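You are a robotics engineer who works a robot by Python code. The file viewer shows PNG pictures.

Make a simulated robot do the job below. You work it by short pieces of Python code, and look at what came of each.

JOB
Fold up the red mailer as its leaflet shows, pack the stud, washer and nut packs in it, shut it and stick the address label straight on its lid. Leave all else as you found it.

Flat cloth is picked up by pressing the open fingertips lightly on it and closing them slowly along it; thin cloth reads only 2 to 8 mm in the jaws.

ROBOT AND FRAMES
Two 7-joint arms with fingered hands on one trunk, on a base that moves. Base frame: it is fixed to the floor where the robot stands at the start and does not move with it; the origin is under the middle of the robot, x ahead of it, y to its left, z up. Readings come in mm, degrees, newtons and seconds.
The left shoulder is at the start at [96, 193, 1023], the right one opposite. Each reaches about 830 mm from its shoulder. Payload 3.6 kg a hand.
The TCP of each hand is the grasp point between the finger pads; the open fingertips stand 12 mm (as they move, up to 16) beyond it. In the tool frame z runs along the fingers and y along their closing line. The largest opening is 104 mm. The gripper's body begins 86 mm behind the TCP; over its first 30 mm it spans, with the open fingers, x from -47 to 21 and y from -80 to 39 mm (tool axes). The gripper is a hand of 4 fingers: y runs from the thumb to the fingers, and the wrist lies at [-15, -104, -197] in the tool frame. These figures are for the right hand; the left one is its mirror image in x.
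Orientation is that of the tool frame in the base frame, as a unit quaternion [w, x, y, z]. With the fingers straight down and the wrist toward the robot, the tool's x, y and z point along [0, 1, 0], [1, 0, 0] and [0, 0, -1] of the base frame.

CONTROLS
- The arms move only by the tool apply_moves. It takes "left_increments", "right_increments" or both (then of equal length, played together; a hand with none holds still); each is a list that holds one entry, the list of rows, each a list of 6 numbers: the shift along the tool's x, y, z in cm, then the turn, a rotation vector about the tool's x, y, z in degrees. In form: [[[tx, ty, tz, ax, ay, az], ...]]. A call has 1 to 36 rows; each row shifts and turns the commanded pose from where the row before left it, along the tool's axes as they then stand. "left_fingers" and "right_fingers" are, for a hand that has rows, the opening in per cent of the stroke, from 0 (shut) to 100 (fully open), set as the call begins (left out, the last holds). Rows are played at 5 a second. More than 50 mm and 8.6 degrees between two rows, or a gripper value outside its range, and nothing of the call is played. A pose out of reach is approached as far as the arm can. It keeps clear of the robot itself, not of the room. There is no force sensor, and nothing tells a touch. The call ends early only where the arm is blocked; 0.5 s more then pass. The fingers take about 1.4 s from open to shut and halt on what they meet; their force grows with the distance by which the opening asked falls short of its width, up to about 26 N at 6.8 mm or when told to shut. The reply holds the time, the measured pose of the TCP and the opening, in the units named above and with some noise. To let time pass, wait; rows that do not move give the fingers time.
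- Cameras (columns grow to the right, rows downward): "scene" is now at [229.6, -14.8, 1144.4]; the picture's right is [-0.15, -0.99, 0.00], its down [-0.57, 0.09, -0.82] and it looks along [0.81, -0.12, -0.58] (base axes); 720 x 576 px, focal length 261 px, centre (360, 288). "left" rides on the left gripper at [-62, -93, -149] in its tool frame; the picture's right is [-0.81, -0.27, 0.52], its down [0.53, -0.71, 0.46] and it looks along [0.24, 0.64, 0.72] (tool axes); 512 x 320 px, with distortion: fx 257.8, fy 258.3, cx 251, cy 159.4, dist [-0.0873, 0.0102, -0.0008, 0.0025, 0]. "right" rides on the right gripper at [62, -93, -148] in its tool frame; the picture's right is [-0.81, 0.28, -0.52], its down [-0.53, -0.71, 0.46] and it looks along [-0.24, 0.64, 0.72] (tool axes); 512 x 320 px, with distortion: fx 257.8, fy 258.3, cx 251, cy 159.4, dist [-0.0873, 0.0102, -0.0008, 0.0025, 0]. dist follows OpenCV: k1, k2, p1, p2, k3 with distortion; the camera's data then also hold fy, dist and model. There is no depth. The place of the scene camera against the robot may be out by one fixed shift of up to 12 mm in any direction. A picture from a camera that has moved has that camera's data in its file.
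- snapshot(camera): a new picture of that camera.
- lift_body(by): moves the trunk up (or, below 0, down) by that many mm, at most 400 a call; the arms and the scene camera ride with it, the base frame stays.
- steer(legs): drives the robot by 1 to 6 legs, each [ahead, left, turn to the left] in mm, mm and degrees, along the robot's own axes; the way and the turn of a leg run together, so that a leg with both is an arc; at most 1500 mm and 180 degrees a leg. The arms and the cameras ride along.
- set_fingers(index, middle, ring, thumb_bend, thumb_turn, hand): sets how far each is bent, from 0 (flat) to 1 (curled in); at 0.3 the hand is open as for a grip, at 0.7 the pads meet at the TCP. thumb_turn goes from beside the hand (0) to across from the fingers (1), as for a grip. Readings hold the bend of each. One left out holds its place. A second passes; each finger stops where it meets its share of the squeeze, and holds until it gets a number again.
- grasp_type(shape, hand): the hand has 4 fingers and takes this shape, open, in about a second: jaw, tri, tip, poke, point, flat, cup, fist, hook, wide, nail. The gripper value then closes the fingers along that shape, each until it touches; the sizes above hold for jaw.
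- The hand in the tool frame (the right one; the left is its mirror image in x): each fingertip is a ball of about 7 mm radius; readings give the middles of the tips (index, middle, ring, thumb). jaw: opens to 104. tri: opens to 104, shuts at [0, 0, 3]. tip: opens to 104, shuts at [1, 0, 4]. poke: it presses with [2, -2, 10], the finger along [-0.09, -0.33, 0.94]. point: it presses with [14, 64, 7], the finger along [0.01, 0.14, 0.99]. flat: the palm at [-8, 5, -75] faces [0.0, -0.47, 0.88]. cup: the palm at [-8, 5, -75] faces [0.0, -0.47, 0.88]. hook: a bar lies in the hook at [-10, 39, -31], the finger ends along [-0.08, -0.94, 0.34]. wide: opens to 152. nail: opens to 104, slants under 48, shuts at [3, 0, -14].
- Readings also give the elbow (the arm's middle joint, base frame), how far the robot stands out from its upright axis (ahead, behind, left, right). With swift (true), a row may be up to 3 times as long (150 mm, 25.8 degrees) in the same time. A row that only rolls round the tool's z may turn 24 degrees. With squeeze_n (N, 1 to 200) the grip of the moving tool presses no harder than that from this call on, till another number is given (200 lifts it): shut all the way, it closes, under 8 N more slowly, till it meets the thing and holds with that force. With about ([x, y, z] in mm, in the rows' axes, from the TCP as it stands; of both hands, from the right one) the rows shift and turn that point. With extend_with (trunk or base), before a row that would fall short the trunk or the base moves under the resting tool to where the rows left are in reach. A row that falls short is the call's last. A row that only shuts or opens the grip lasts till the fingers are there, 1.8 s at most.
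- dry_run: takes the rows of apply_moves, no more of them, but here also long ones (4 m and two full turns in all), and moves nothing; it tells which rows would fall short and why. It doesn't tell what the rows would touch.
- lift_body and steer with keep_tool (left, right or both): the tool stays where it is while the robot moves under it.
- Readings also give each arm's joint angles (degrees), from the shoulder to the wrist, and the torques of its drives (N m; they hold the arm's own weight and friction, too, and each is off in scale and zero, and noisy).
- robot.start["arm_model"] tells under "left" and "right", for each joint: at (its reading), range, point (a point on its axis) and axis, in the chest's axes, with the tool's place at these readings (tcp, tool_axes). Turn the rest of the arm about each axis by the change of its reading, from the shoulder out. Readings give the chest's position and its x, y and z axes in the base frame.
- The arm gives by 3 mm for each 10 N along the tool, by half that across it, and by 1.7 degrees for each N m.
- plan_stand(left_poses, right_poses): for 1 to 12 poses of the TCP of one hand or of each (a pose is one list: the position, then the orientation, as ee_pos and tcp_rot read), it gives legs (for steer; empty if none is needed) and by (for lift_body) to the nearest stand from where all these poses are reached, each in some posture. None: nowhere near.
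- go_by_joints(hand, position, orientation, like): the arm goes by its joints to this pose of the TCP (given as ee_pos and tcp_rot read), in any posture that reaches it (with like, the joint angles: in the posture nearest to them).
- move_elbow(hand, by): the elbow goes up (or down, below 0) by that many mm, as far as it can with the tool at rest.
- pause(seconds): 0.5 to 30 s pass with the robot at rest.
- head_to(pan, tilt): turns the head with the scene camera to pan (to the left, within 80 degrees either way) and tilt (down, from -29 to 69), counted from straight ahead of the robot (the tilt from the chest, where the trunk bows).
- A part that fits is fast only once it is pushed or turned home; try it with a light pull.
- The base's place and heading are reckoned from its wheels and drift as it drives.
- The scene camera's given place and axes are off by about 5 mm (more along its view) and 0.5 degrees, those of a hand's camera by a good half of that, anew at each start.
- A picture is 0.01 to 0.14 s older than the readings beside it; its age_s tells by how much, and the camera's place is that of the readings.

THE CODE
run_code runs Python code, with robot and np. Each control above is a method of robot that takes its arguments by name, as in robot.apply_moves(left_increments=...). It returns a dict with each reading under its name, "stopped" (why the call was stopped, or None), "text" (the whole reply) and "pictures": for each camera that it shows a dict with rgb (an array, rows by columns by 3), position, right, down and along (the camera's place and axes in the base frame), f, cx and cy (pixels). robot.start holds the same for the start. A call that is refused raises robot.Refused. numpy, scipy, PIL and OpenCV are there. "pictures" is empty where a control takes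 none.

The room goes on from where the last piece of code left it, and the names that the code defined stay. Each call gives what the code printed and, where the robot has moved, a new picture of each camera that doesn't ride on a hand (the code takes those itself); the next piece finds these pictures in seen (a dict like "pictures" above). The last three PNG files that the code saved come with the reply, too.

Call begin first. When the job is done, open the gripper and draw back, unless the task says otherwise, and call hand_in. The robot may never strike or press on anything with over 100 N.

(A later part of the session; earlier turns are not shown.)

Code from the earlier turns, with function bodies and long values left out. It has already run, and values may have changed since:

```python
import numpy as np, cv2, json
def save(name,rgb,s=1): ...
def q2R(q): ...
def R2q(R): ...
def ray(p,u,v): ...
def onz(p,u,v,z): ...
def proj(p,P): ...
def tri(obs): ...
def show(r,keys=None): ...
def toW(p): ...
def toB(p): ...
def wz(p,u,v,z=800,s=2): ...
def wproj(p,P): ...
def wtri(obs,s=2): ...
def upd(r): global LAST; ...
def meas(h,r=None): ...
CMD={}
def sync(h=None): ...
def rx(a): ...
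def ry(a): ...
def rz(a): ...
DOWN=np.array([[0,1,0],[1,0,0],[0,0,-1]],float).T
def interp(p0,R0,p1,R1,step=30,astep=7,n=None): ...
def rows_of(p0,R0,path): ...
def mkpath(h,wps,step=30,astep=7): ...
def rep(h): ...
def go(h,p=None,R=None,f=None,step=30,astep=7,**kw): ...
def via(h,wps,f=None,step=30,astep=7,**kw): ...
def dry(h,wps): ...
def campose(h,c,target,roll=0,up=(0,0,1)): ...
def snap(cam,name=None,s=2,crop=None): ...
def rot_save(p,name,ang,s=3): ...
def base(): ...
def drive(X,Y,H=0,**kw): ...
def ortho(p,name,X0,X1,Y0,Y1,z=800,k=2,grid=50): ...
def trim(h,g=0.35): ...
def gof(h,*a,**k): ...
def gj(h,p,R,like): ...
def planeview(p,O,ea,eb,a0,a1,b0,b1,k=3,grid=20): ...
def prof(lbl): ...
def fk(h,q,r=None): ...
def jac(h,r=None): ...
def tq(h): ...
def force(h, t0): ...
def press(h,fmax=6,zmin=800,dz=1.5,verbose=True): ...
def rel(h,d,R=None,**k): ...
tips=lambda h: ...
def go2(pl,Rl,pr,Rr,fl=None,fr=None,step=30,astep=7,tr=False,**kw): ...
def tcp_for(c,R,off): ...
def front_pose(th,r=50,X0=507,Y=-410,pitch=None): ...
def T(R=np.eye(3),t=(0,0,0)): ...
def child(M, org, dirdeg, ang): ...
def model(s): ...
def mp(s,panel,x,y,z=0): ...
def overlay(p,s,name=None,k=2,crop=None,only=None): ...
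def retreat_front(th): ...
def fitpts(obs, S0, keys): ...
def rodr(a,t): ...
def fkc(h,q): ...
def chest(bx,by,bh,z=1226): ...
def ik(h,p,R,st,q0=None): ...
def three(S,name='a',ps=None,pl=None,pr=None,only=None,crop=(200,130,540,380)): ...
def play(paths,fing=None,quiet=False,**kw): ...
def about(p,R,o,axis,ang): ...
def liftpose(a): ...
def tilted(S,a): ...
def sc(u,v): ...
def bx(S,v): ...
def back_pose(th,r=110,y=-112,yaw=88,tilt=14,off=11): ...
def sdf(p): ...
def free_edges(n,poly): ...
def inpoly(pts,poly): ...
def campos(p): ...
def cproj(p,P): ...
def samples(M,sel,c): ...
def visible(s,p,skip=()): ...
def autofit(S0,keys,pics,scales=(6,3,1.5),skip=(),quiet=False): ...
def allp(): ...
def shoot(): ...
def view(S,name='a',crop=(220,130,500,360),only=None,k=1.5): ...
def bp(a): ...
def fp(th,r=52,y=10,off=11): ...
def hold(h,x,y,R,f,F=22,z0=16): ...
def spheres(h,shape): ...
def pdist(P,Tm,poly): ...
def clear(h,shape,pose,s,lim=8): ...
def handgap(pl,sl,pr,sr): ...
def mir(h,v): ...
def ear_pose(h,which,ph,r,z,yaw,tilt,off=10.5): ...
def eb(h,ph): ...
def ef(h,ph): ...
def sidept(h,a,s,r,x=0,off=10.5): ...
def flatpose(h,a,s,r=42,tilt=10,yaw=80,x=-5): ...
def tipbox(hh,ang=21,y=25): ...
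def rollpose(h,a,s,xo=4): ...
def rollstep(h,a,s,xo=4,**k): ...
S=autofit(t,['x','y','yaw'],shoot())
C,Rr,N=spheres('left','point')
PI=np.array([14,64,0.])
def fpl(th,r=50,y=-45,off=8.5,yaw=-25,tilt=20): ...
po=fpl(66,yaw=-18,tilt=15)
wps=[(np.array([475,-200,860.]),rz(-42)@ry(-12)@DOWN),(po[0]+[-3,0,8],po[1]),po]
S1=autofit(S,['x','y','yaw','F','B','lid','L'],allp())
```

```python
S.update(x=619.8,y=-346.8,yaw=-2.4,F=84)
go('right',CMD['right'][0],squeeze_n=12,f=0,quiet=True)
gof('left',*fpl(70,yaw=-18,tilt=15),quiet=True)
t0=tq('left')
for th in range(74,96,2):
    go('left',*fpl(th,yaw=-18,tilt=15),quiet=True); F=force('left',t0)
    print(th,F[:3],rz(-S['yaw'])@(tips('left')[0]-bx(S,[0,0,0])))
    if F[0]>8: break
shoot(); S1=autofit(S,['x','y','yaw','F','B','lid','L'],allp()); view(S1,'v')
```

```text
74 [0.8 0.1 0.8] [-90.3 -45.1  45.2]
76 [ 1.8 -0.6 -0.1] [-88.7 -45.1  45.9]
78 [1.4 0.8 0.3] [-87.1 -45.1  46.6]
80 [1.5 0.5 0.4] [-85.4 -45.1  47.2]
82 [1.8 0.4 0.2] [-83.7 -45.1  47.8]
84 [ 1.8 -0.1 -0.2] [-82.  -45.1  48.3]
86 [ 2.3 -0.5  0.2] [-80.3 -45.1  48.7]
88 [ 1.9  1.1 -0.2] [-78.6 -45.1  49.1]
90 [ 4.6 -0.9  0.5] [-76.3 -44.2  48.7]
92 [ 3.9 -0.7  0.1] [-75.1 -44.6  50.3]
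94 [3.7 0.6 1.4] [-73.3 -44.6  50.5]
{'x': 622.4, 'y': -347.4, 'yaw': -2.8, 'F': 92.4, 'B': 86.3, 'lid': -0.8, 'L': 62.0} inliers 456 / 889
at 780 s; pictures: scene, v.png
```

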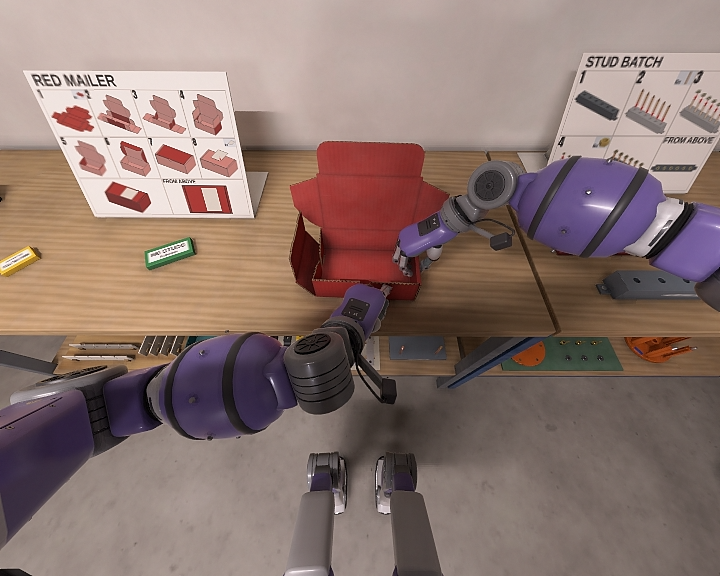

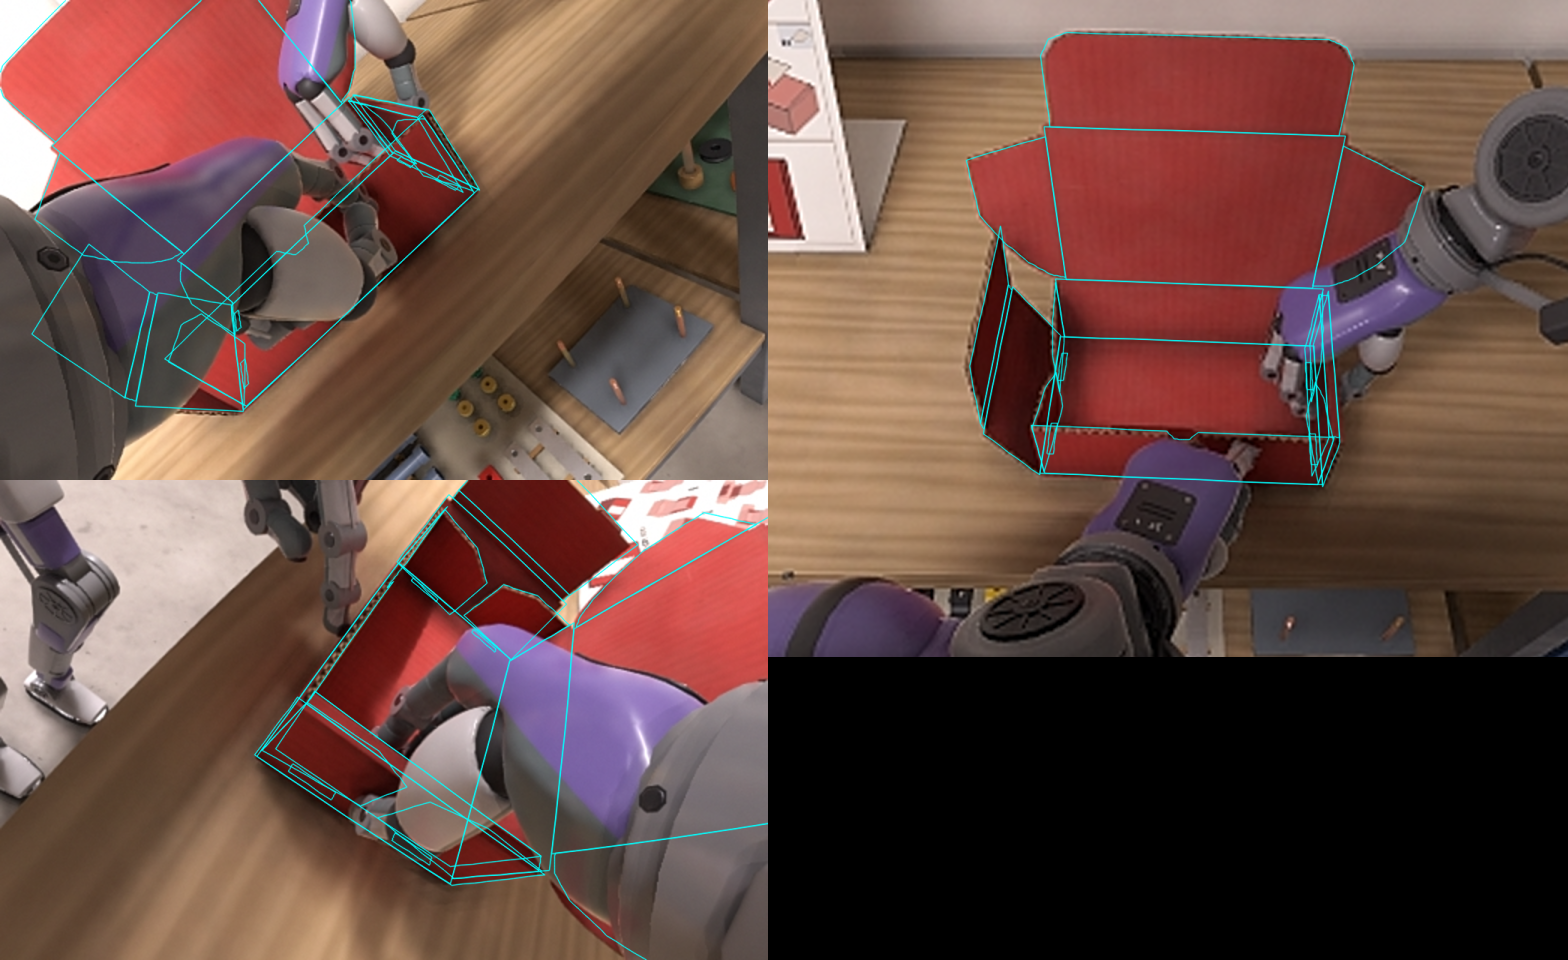

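```python
S.update(x=622.4,y=-347.4,yaw=-2.8,F=90,B=85,lid=0)
p,R=CMD['right']
go('right',p+[0,0,4],f=0,quiet=True)
go('right',CMD['right'][0],f=15,quiet=True); go('right',CMD['right'][0],f=15,quiet=True)
print(LAST['right_fingertips'],LAST['right_grip_width'])
go('right',CMD['right'][0],f=35,quiet=True); go('right',CMD['right'][0],f=35,quiet=True)
print(LAST['right_fingertips'],LAST['right_grip_width'])
shoot(); view(None,'v')
```

```text
[[7.4, 12.8, 3.2], [-11.8, 12.6, 3.8], [-28.0, 10.4, 0.6], [0.2, -12.2, 0.4]] 16.7
[[6.8, 25.6, 4.4], [-12.0, 24.9, 4.4], [-27.8, 26.4, -0.6], [0.3, -26.4, 2.9]] 35.0
at 783 s; pictures: scene, v.png
```

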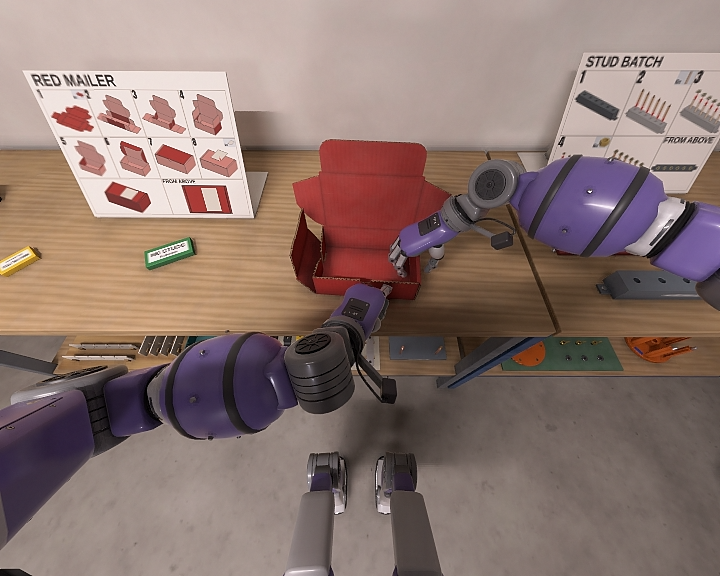

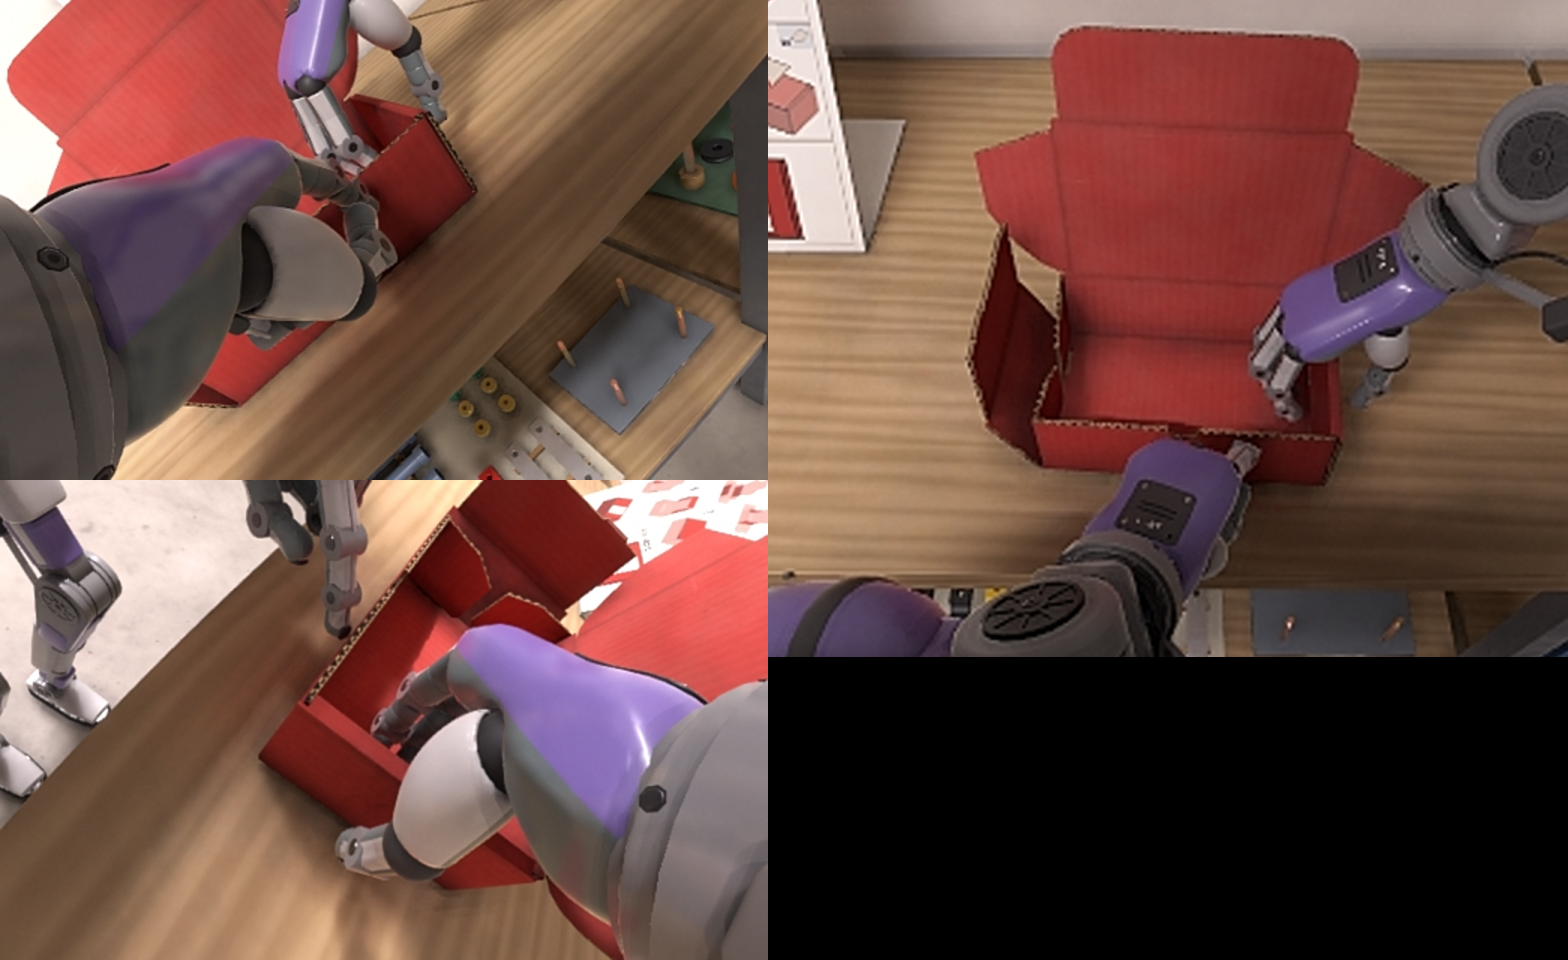

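```python
rel('right',[0,0,62],quiet=True)
rel('left',[-25,8,0],quiet=True)
shoot(); S1=autofit(S,['x','y','yaw','F','B','lid','L','R'],allp()); view(S1,'v')
snap('scene','s',s=6,crop=(270,210,450,320)); snap('right','r',s=3)
```

```text
{'x': 628.8, 'y': -350.1, 'yaw': -4.5, 'F': 92.2, 'B': 89.5, 'lid': -3.9, 'L': 61.7, 'R': 93.3} inliers 380 / 923
at 785 s; pictures: scene, v.png, s.png, r.png
```

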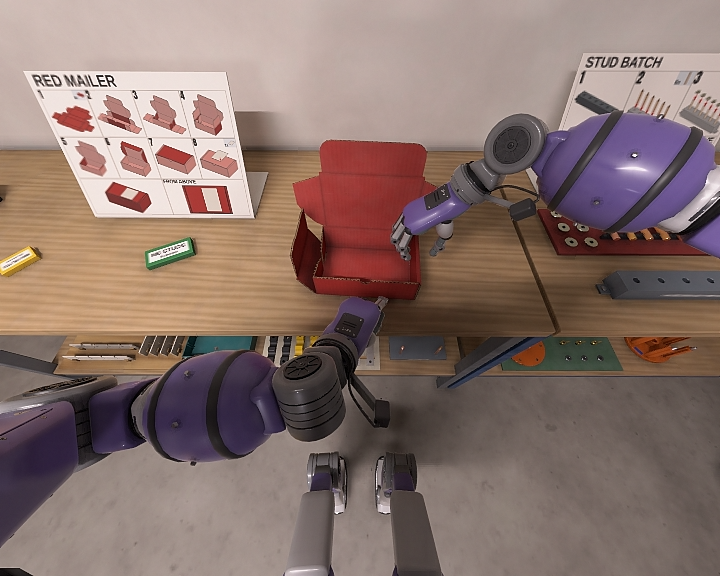

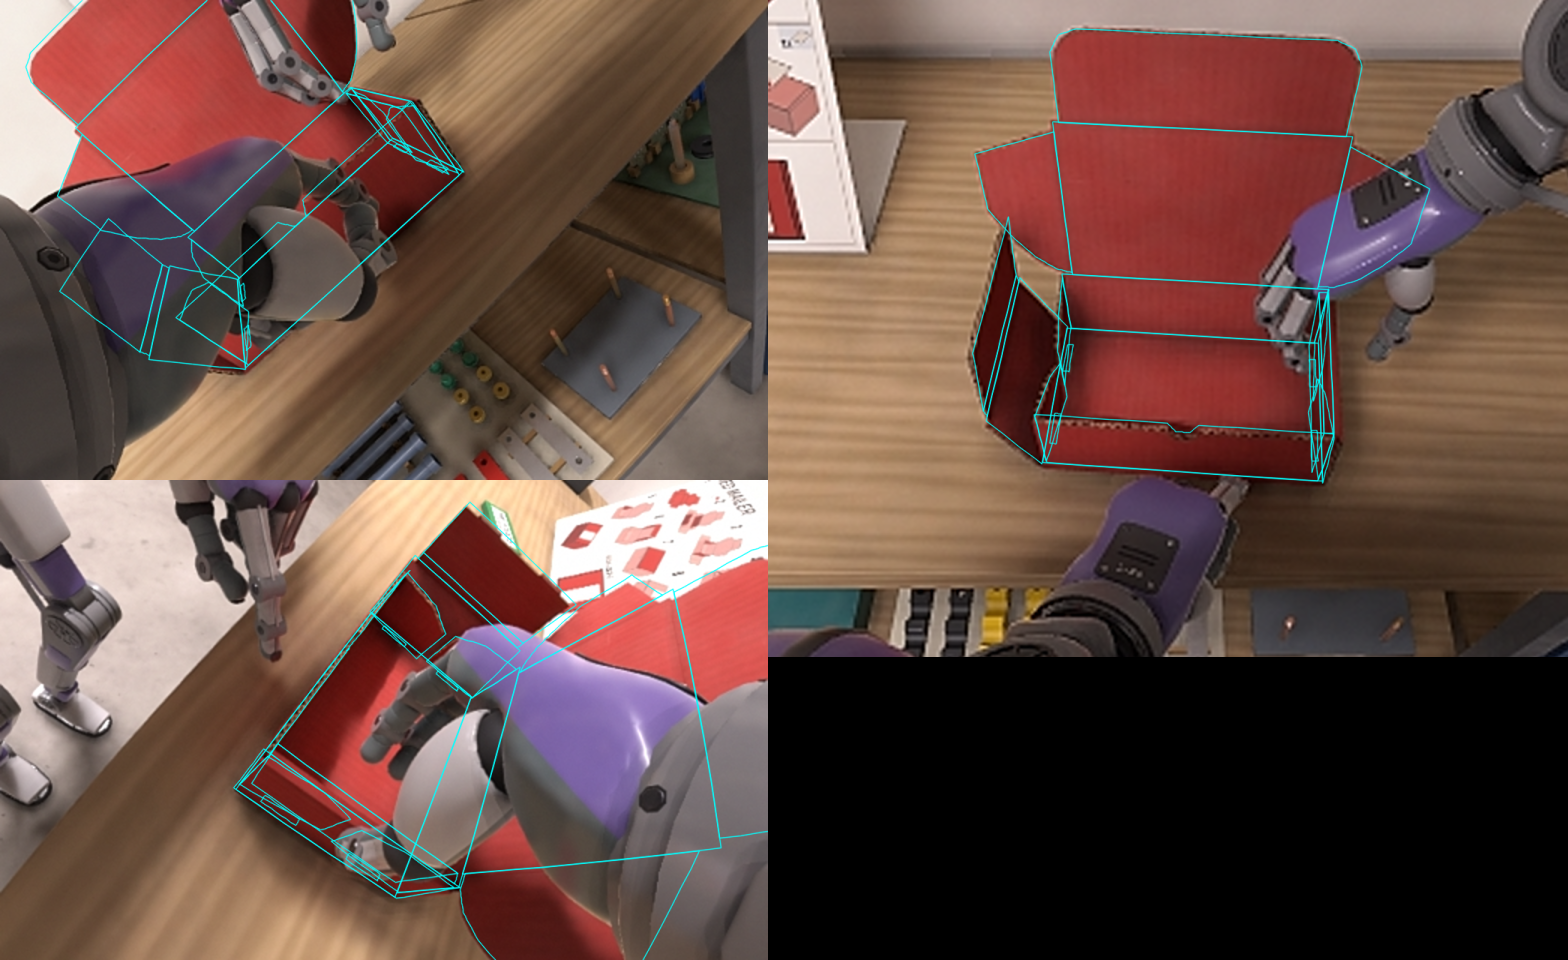

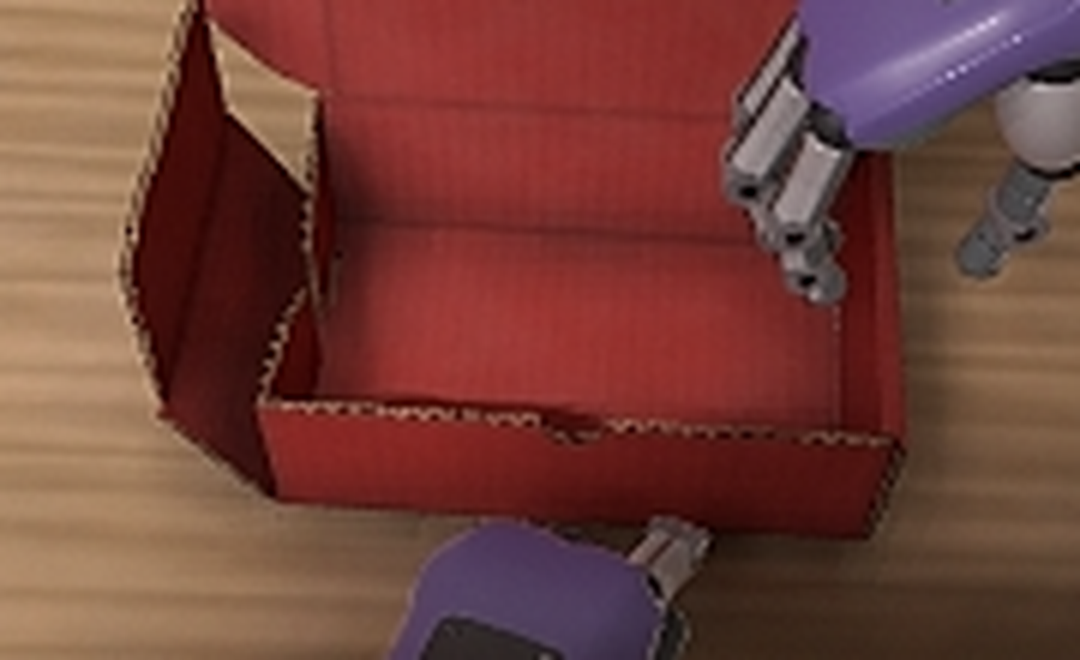

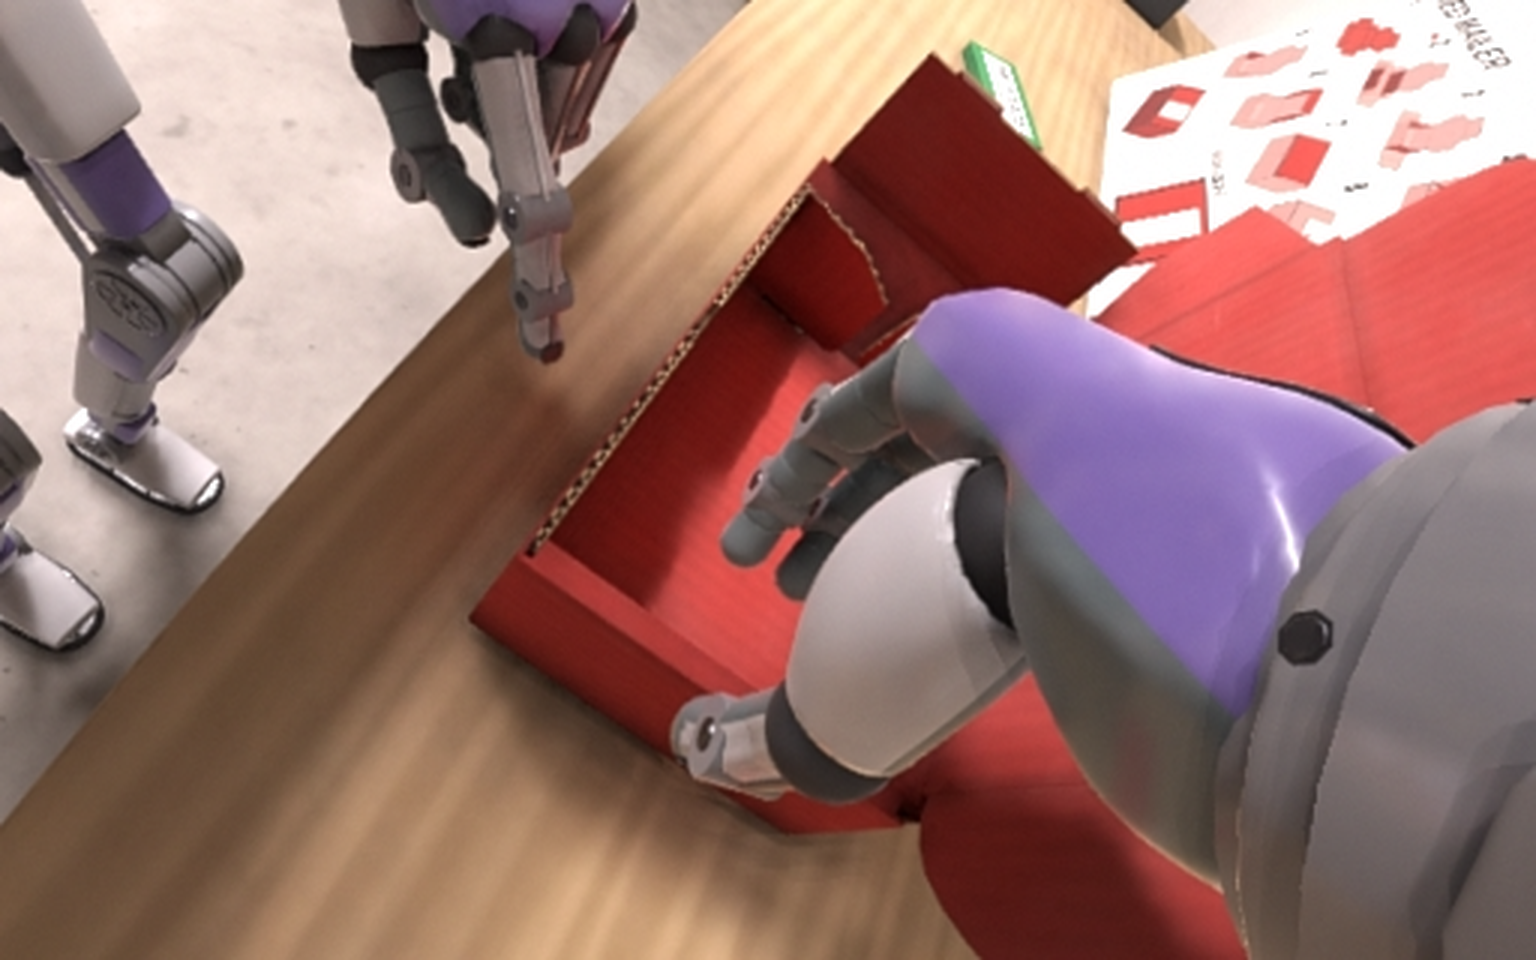

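```python
S.update(x=626.5,y=-349.5,yaw=-4.3,F=90,B=86,lid=-1,R=90,L=62)
def spinepose(h,x,z,y=103.5,tilt=4):
    sy=-1 if h=='right' else 1
    R=rz(S['yaw']-sy*90)@ry(-tilt)@DOWN
    return tcp_for(bx(S,[x,sy*y,z]),R,mir(h,[-2.5,7,4])),R
po=spinepose('right',-5,86); print(po[0],clear('right',0,po,S),handgap(CMD['left'],'point',po,0))
go('right',CMD['right'][0],f=0,squeeze_n=26,quiet=True)
gof('right',*po)
print(LAST['right_fingertips'])
snap('right','r0',s=3)
press('right',18,868,1.0)
snap('right','r',s=3); snap('scene','s',s=6,crop=(270,210,450,320))
```

```text
[ 610.7 -459.4  892. ] {} ('i3', 'i3', 101)
right: pos [ 611.9 -456.9  892. ] err [ 1.2  2.5 -0. ] aerr [-0.3 -0.2 -0.1] w 0.0 J [ 87.  51. -77.  96. 104. -55. -53.] t=787.8
[[7.4, 1.9, 4.8], [-11.9, 4.9, 3.1], [-28.2, 3.4, 0.7], [-1.9, 2.3, -0.3]]
right press [(891.0, 892.4, 0.2), (890.0, 891.1, 0.4), (889.0, 888.3, 1.5), (888.0, 888.2, -0.1), (887.0, 888.2, 0.6), (886.0, 887.1, 0.1), (885.0, 884.7, -0.0), (884.0, 884.7, -0.8), (883.0, 883.4, 0.4), (882.0, 882.5, 1.5), (881.0, 880.8, 0.3), (880.0, 880.0, 0.2), (879.0, 879.6, -0.0), (878.0, 880.1, -2.5), (877.0, 878.2, -1.0), (876.0, 878.2, -0.3), (875.0, 878.1, -4.3), (874.0, 877.9, -4.9), (873.0, 876.8, -7.1), (872.0, 876.7, -10.4), (871.0, 876.9, -8.7), (870.0, 876.9, -12.1), (869.0, 876.8, -14.5), (868.0, 877.2, -16.7), (867.0, 877.2, -20.0)] [[5.9, 0.9, 3.4], [-11.9, 3.1, 2.1], [-28.2, 3.4, 0.7], [-2.1, 1.8, 0.1]]
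at 799 s; pictures: scene, r0.png, r.png, s.png
```

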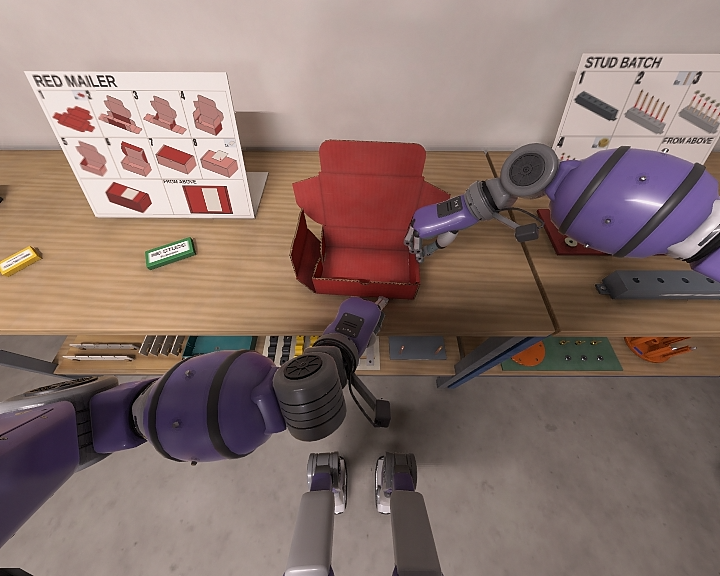

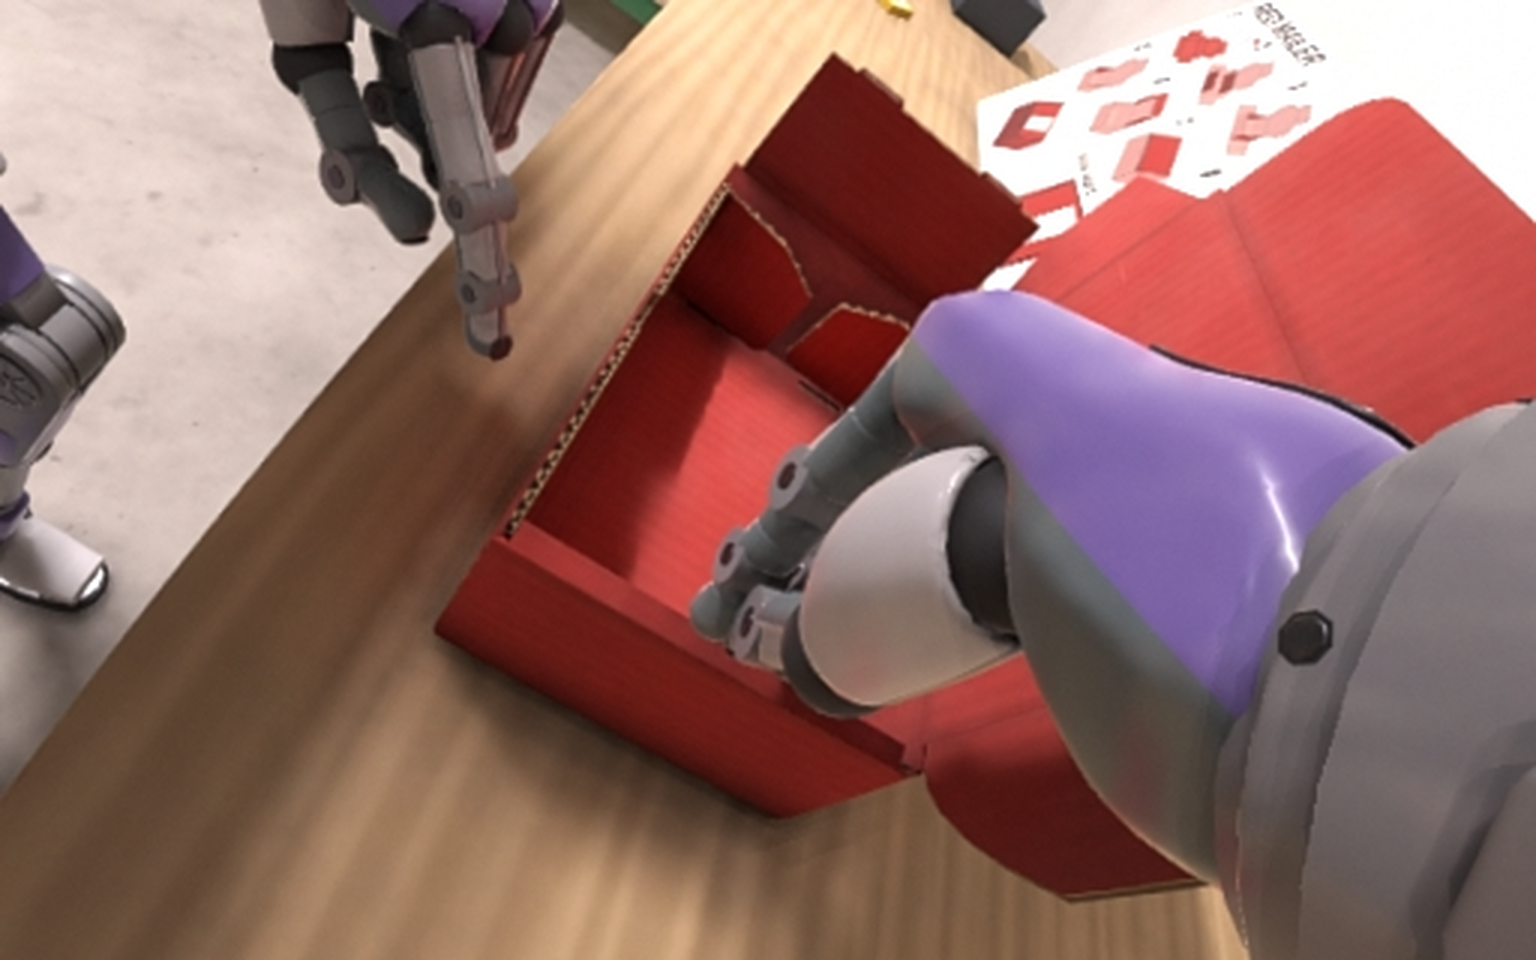

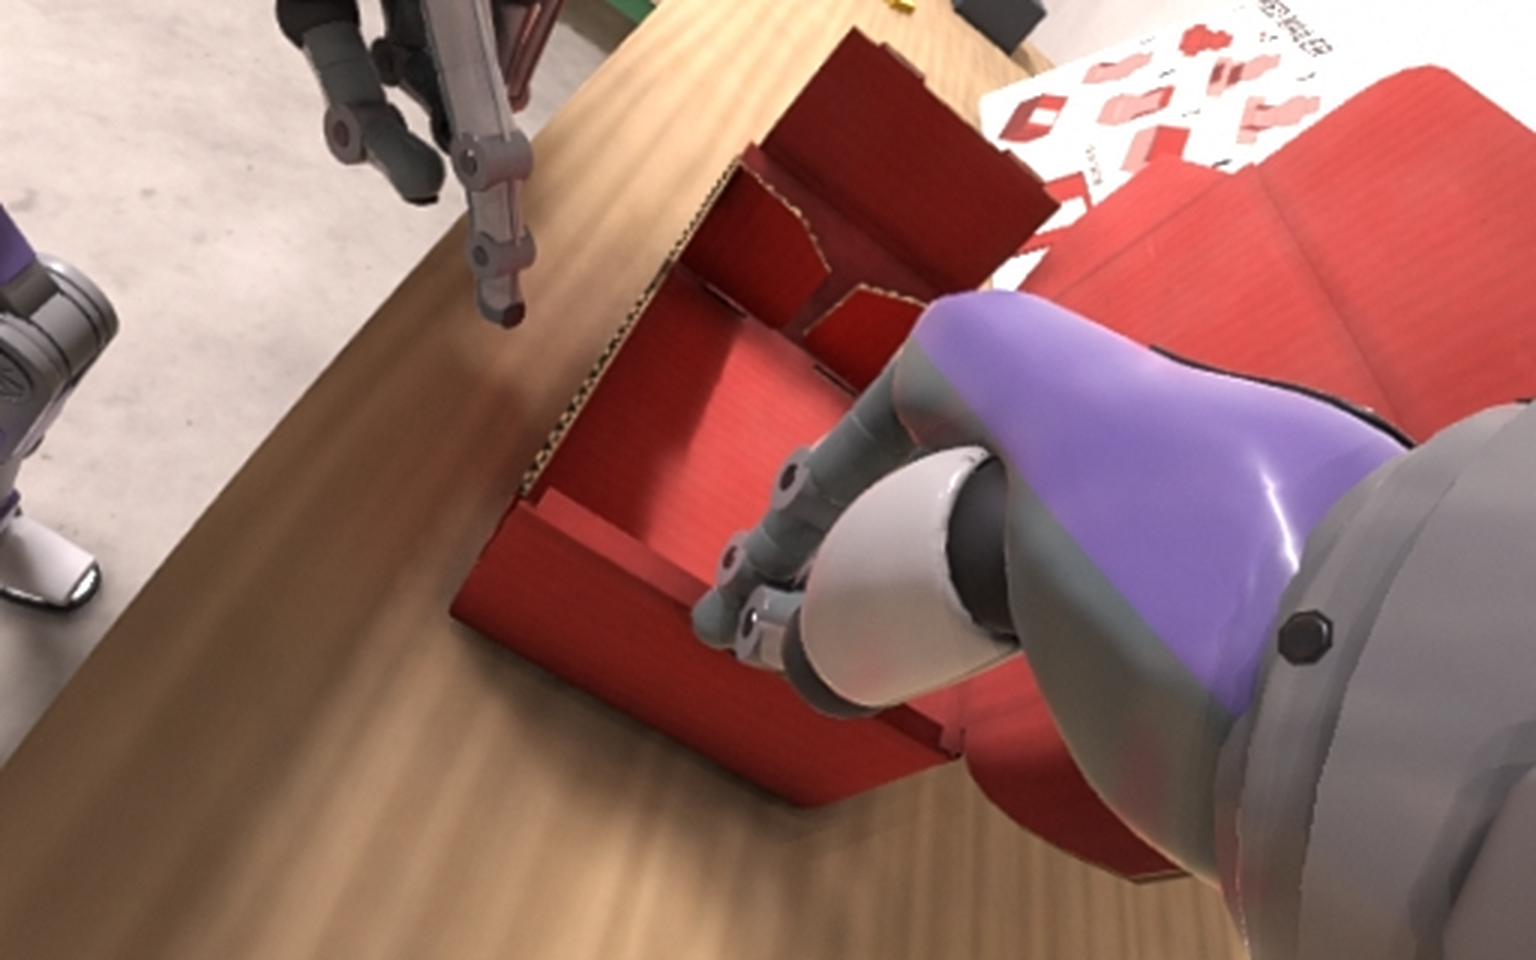

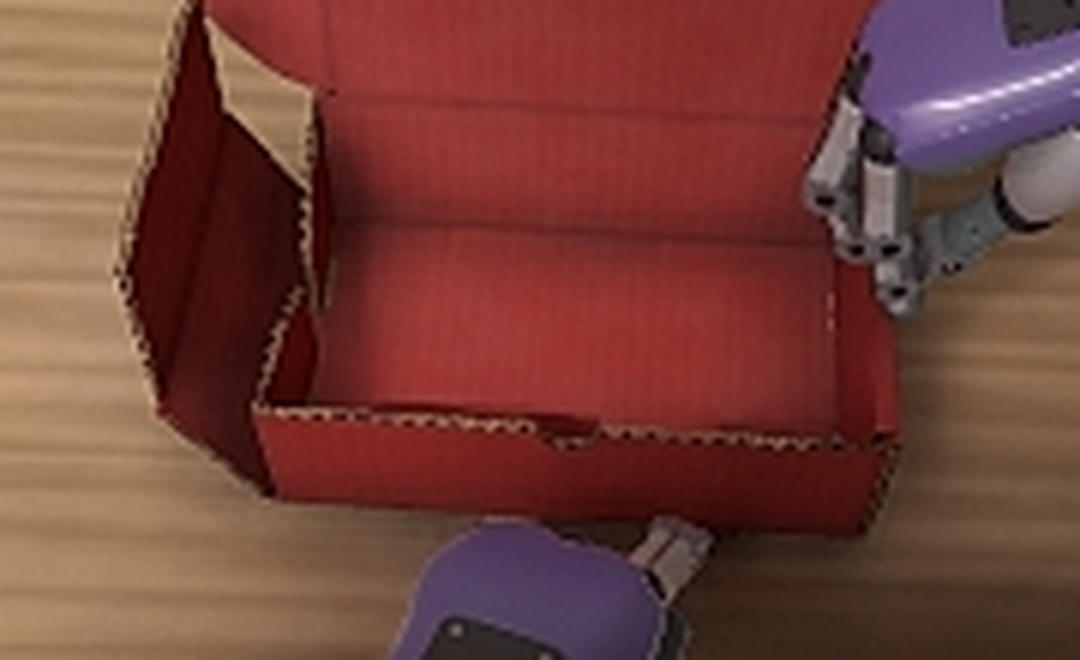

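```python
rel('right',[0,0,20],quiet=True)
print(np.round([rz(-S['yaw'])@(t-bx(S,[0,0,0])) for t in tips('right')],1))
rel('right',rz(S['yaw'])@np.array([0,5.5,0]),quiet=True)
print(np.round([rz(-S['yaw'])@(t-bx(S,[0,0,0])) for t in tips('right')],1))
snap('right','r0',s=3)
press('right',16,868,1.0)
print(np.round([rz(-S['yaw'])@(t-bx(S,[0,0,0])) for t in tips('right')],1))
snap('right','r',s=3); snap('scene','s',s=6,crop=(270,210,450,320))
```

```text
[[ -12.3 -107.9   81.5]
 [   4.8 -105.6   82.1]
 [  21.  -106.4   84.1]
 [  -4.3 -108.2   84.3]]
[[ -12.3 -102.4   81.5]
 [   4.8 -100.1   82.1]
 [  21.  -100.9   84.1]
 [  -4.3 -102.7   84.3]]
right press [(886.0, 886.6, -0.7), (885.0, 885.5, -0.4), (884.0, 885.0, -0.7), (883.0, 883.4, -0.5), (882.0, 881.5, -0.4), (881.0, 881.7, -0.1), (880.0, 881.0, 1.4), (879.0, 880.2, 0.1), (878.0, 880.2, -2.3), (877.0, 879.7, -5.3), (876.0, 879.7, -8.1), (875.0, 879.1, -10.7), (874.0, 879.1, -9.4), (873.0, 879.1, -11.5), (872.0, 879.0, -13.3), (871.0, 879.0, -15.6), (870.0, 879.0, -18.1)] [[6.7, -0.4, 2.6], [-12.0, 4.1, 2.7], [-28.2, 3.4, 0.7], [-2.9, 1.6, 0.3]]
[[ -13.9 -104.6   64.9]
 [   4.8 -100.1   65.1]
 [  21.  -100.9   67.1]
 [  -4.3 -102.7   67.3]]
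at 808 s; pictures: scene, r0.png, r.png, s.png
```

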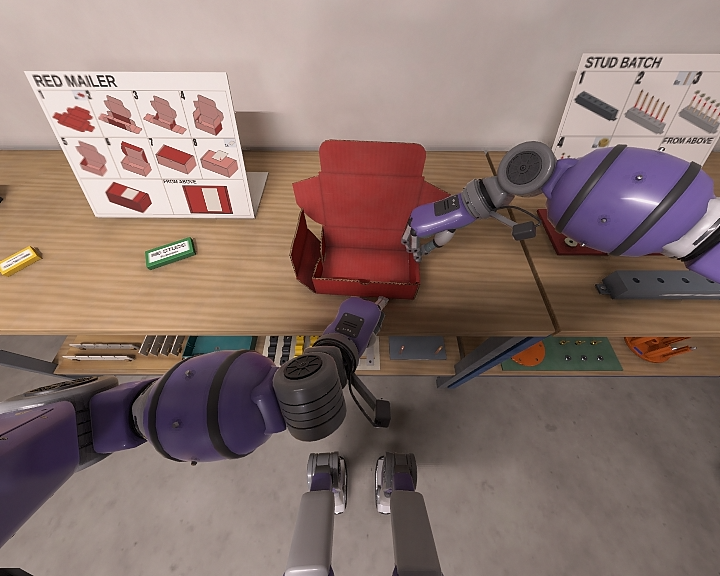

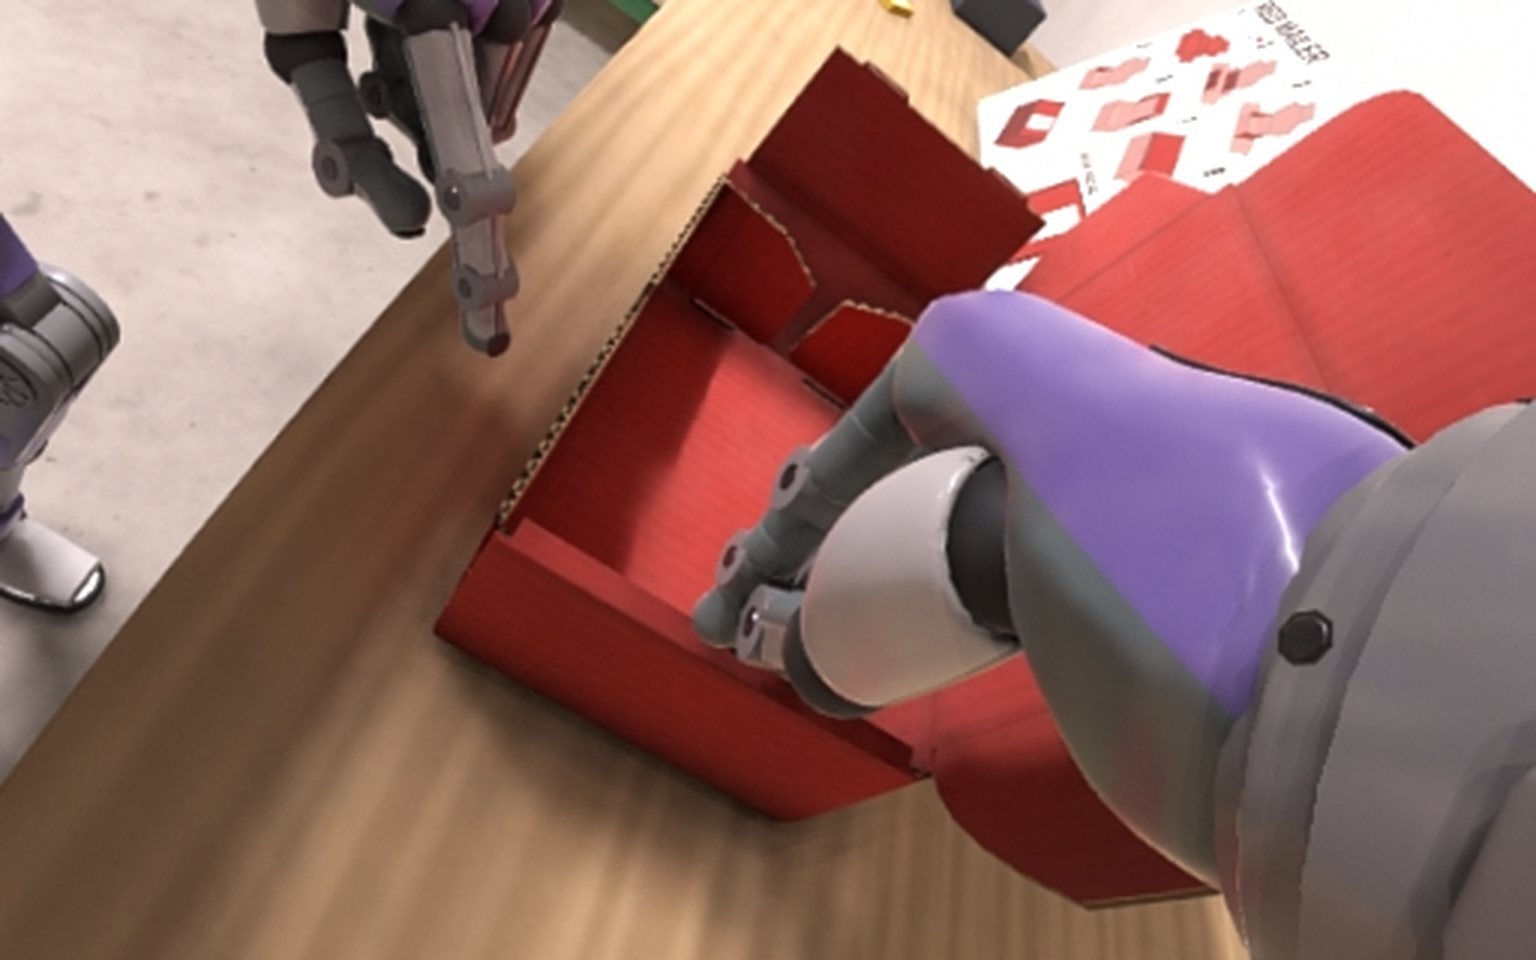

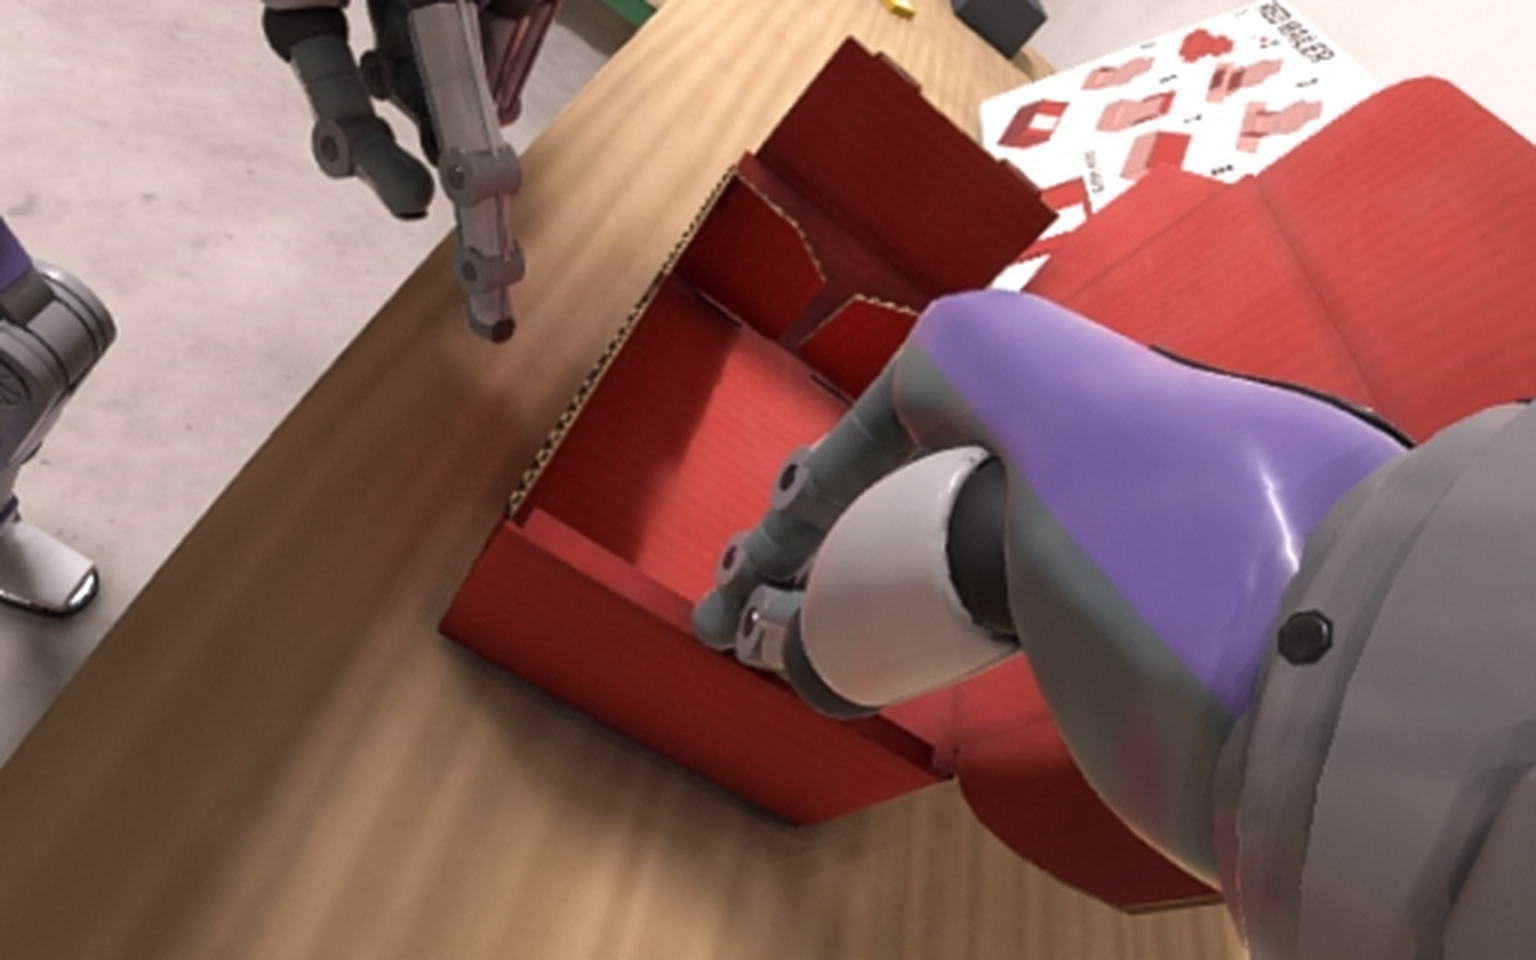

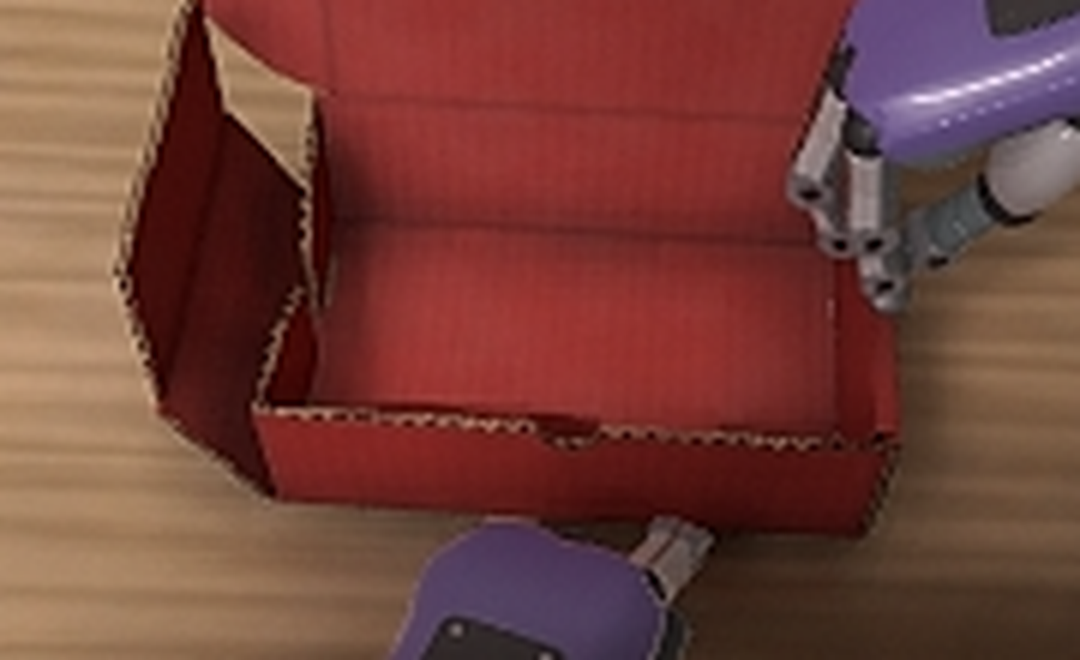

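```python
shoot(); S1=autofit(S,['x','y','yaw','F','B','lid','L'],allp())
S.update(x=626,y=-349,yaw=-4.0,F=87,B=85.5,lid=-1,L=62)
for a,s in [(45,32),(50,32),(62,34),(75,45),(90,62),(90,98),(90,112),(90,136),(90,160),(90,179)]:
    po,f,t,tilt=rollpose('left',a,s)
    print(a,s,po[0],round(f),round(tilt),clear('left',f,po,t if a>55 else S,5),ik('left',*po,base()),handgap(po,f,CMD['right'],0))
```

```text
{'x': 627.6, 'y': -349.3, 'yaw': -4.8, 'F': 91.9, 'B': 90.1, 'lid': -6.1, 'L': 61.5} inliers 433 / 955
45 32 [ 636.8 -137.9  892.1] 49 15 {} (array([ 75.,  50., -57.,  74., 119., -76., -85.]), 0.0) ('m2', 'm1', 228)
50 32 [ 636.2 -146.4  897.9] 49 15 {} (array([ 75.,  50., -57.,  75., 118., -75., -84.]), 0.0) ('m2', 'm1', 220)
62 34 [ 634.5 -170.2  909. ] 49 15 {'L2': 'm2:-7'} (array([ 75.,  49., -57.,  79., 117., -73., -79.]), 0.0) ('m2', 'palm', 197)
75 45 [ 632.  -205.4  913.1] 49 15 {'L2': 'm3:0'} (array([ 76.,  47., -57.,  83., 114., -70., -74.]), 0.0) ('m2', 'palm', 161)
90 62 [ 629.1 -246.8  900.3] 49 16 {'L2': 'm3:0'} (array([ 75.,  43., -59.,  84., 111., -66., -71.]), 0.0) ('m2', 'm1', 120)
90 98 [ 628.2 -260.8  869. ] 48 21 {'L': 't3:-1', 'L2': 'i3:-1'} (array([ 72.,  41., -61.,  79., 117., -63., -79.]), 0.0) ('m2', 'm1', 108)
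90 112 [ 628.1 -261.1  861. ] 45 14 {'L': 't3:-1', 'L2': 'i3:-2'} (array([ 73.,  39., -61.,  81., 107., -64., -72.]), 0.0) ('m1', 'm1', 104)
90 136 [ 628.4 -256.8  849.9] 34 6 {'L': 't3:-2', 'L2': 'i3:-2'} (array([ 73.,  38., -61.,  83.,  97., -66., -65.]), 0.0) ('m1', 'm1', 107)
90 160 [ 628.9 -250.5  843.1] 21 0 {'L': 't3:-2', 'L2': 'i3:-3'} (array([ 74.,  37., -61.,  84.,  90., -69., -60.]), 0.0) ('m1', 'm1', 117)
90 179 [ 629.2 -245.3  838.7] 11 -4 {'FL': 'i3:-3', 'BL': 'm3:-1', 'L': 't3:-2', 'L2': 'm3:-4'} (array([ 74.,  36., -61.,  85.,  86., -71., -58.]), 0.0) ('palm', 'm1', 121)
at 808 s; pictures: none, as the robot has not moved
```

```python
S.update(x=626.3,y=-349,yaw=-4.3)
via('left',[(np.array([468,-330,845.]),CMD['left'][1]),(np.array([475,-200,865.]),rz(-42)@ry(-12)@DOWN),(np.array([520,-110,885.]),rz(-60)@ry(-10)@DOWN)])
upd(robot.grasp_type(shape='jaw',hand='left'))
po,f,t,tilt=rollpose('left',42,32)
wps=[(np.array([570,-95,895.]),rz(-80)@ry(-10)@DOWN),po]
print(dry('left',wps))
for q in mkpath('left',wps,30,7): print(clear('left',49,q,S,15),end=' ')
```

```text
left: pos [ 518.6 -110.   885.9] err [-1.4 -0.   0.9] aerr [-0.  -0.1  0.3] w 0.2 J [ 79.  84. -86. 121. 106. -25. -46.] t=810.2
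every row is in reach
left fingertips at the last pose, as now bent (base frame): [[640.0, 140.0, 901.0], [654.0, 149.0, 900.0], [669.0, 156.0, 903.0], [596.0, 244.0, 872.0]]
{} {} {} {} {} {}
at 811 s; pictures: scene
```

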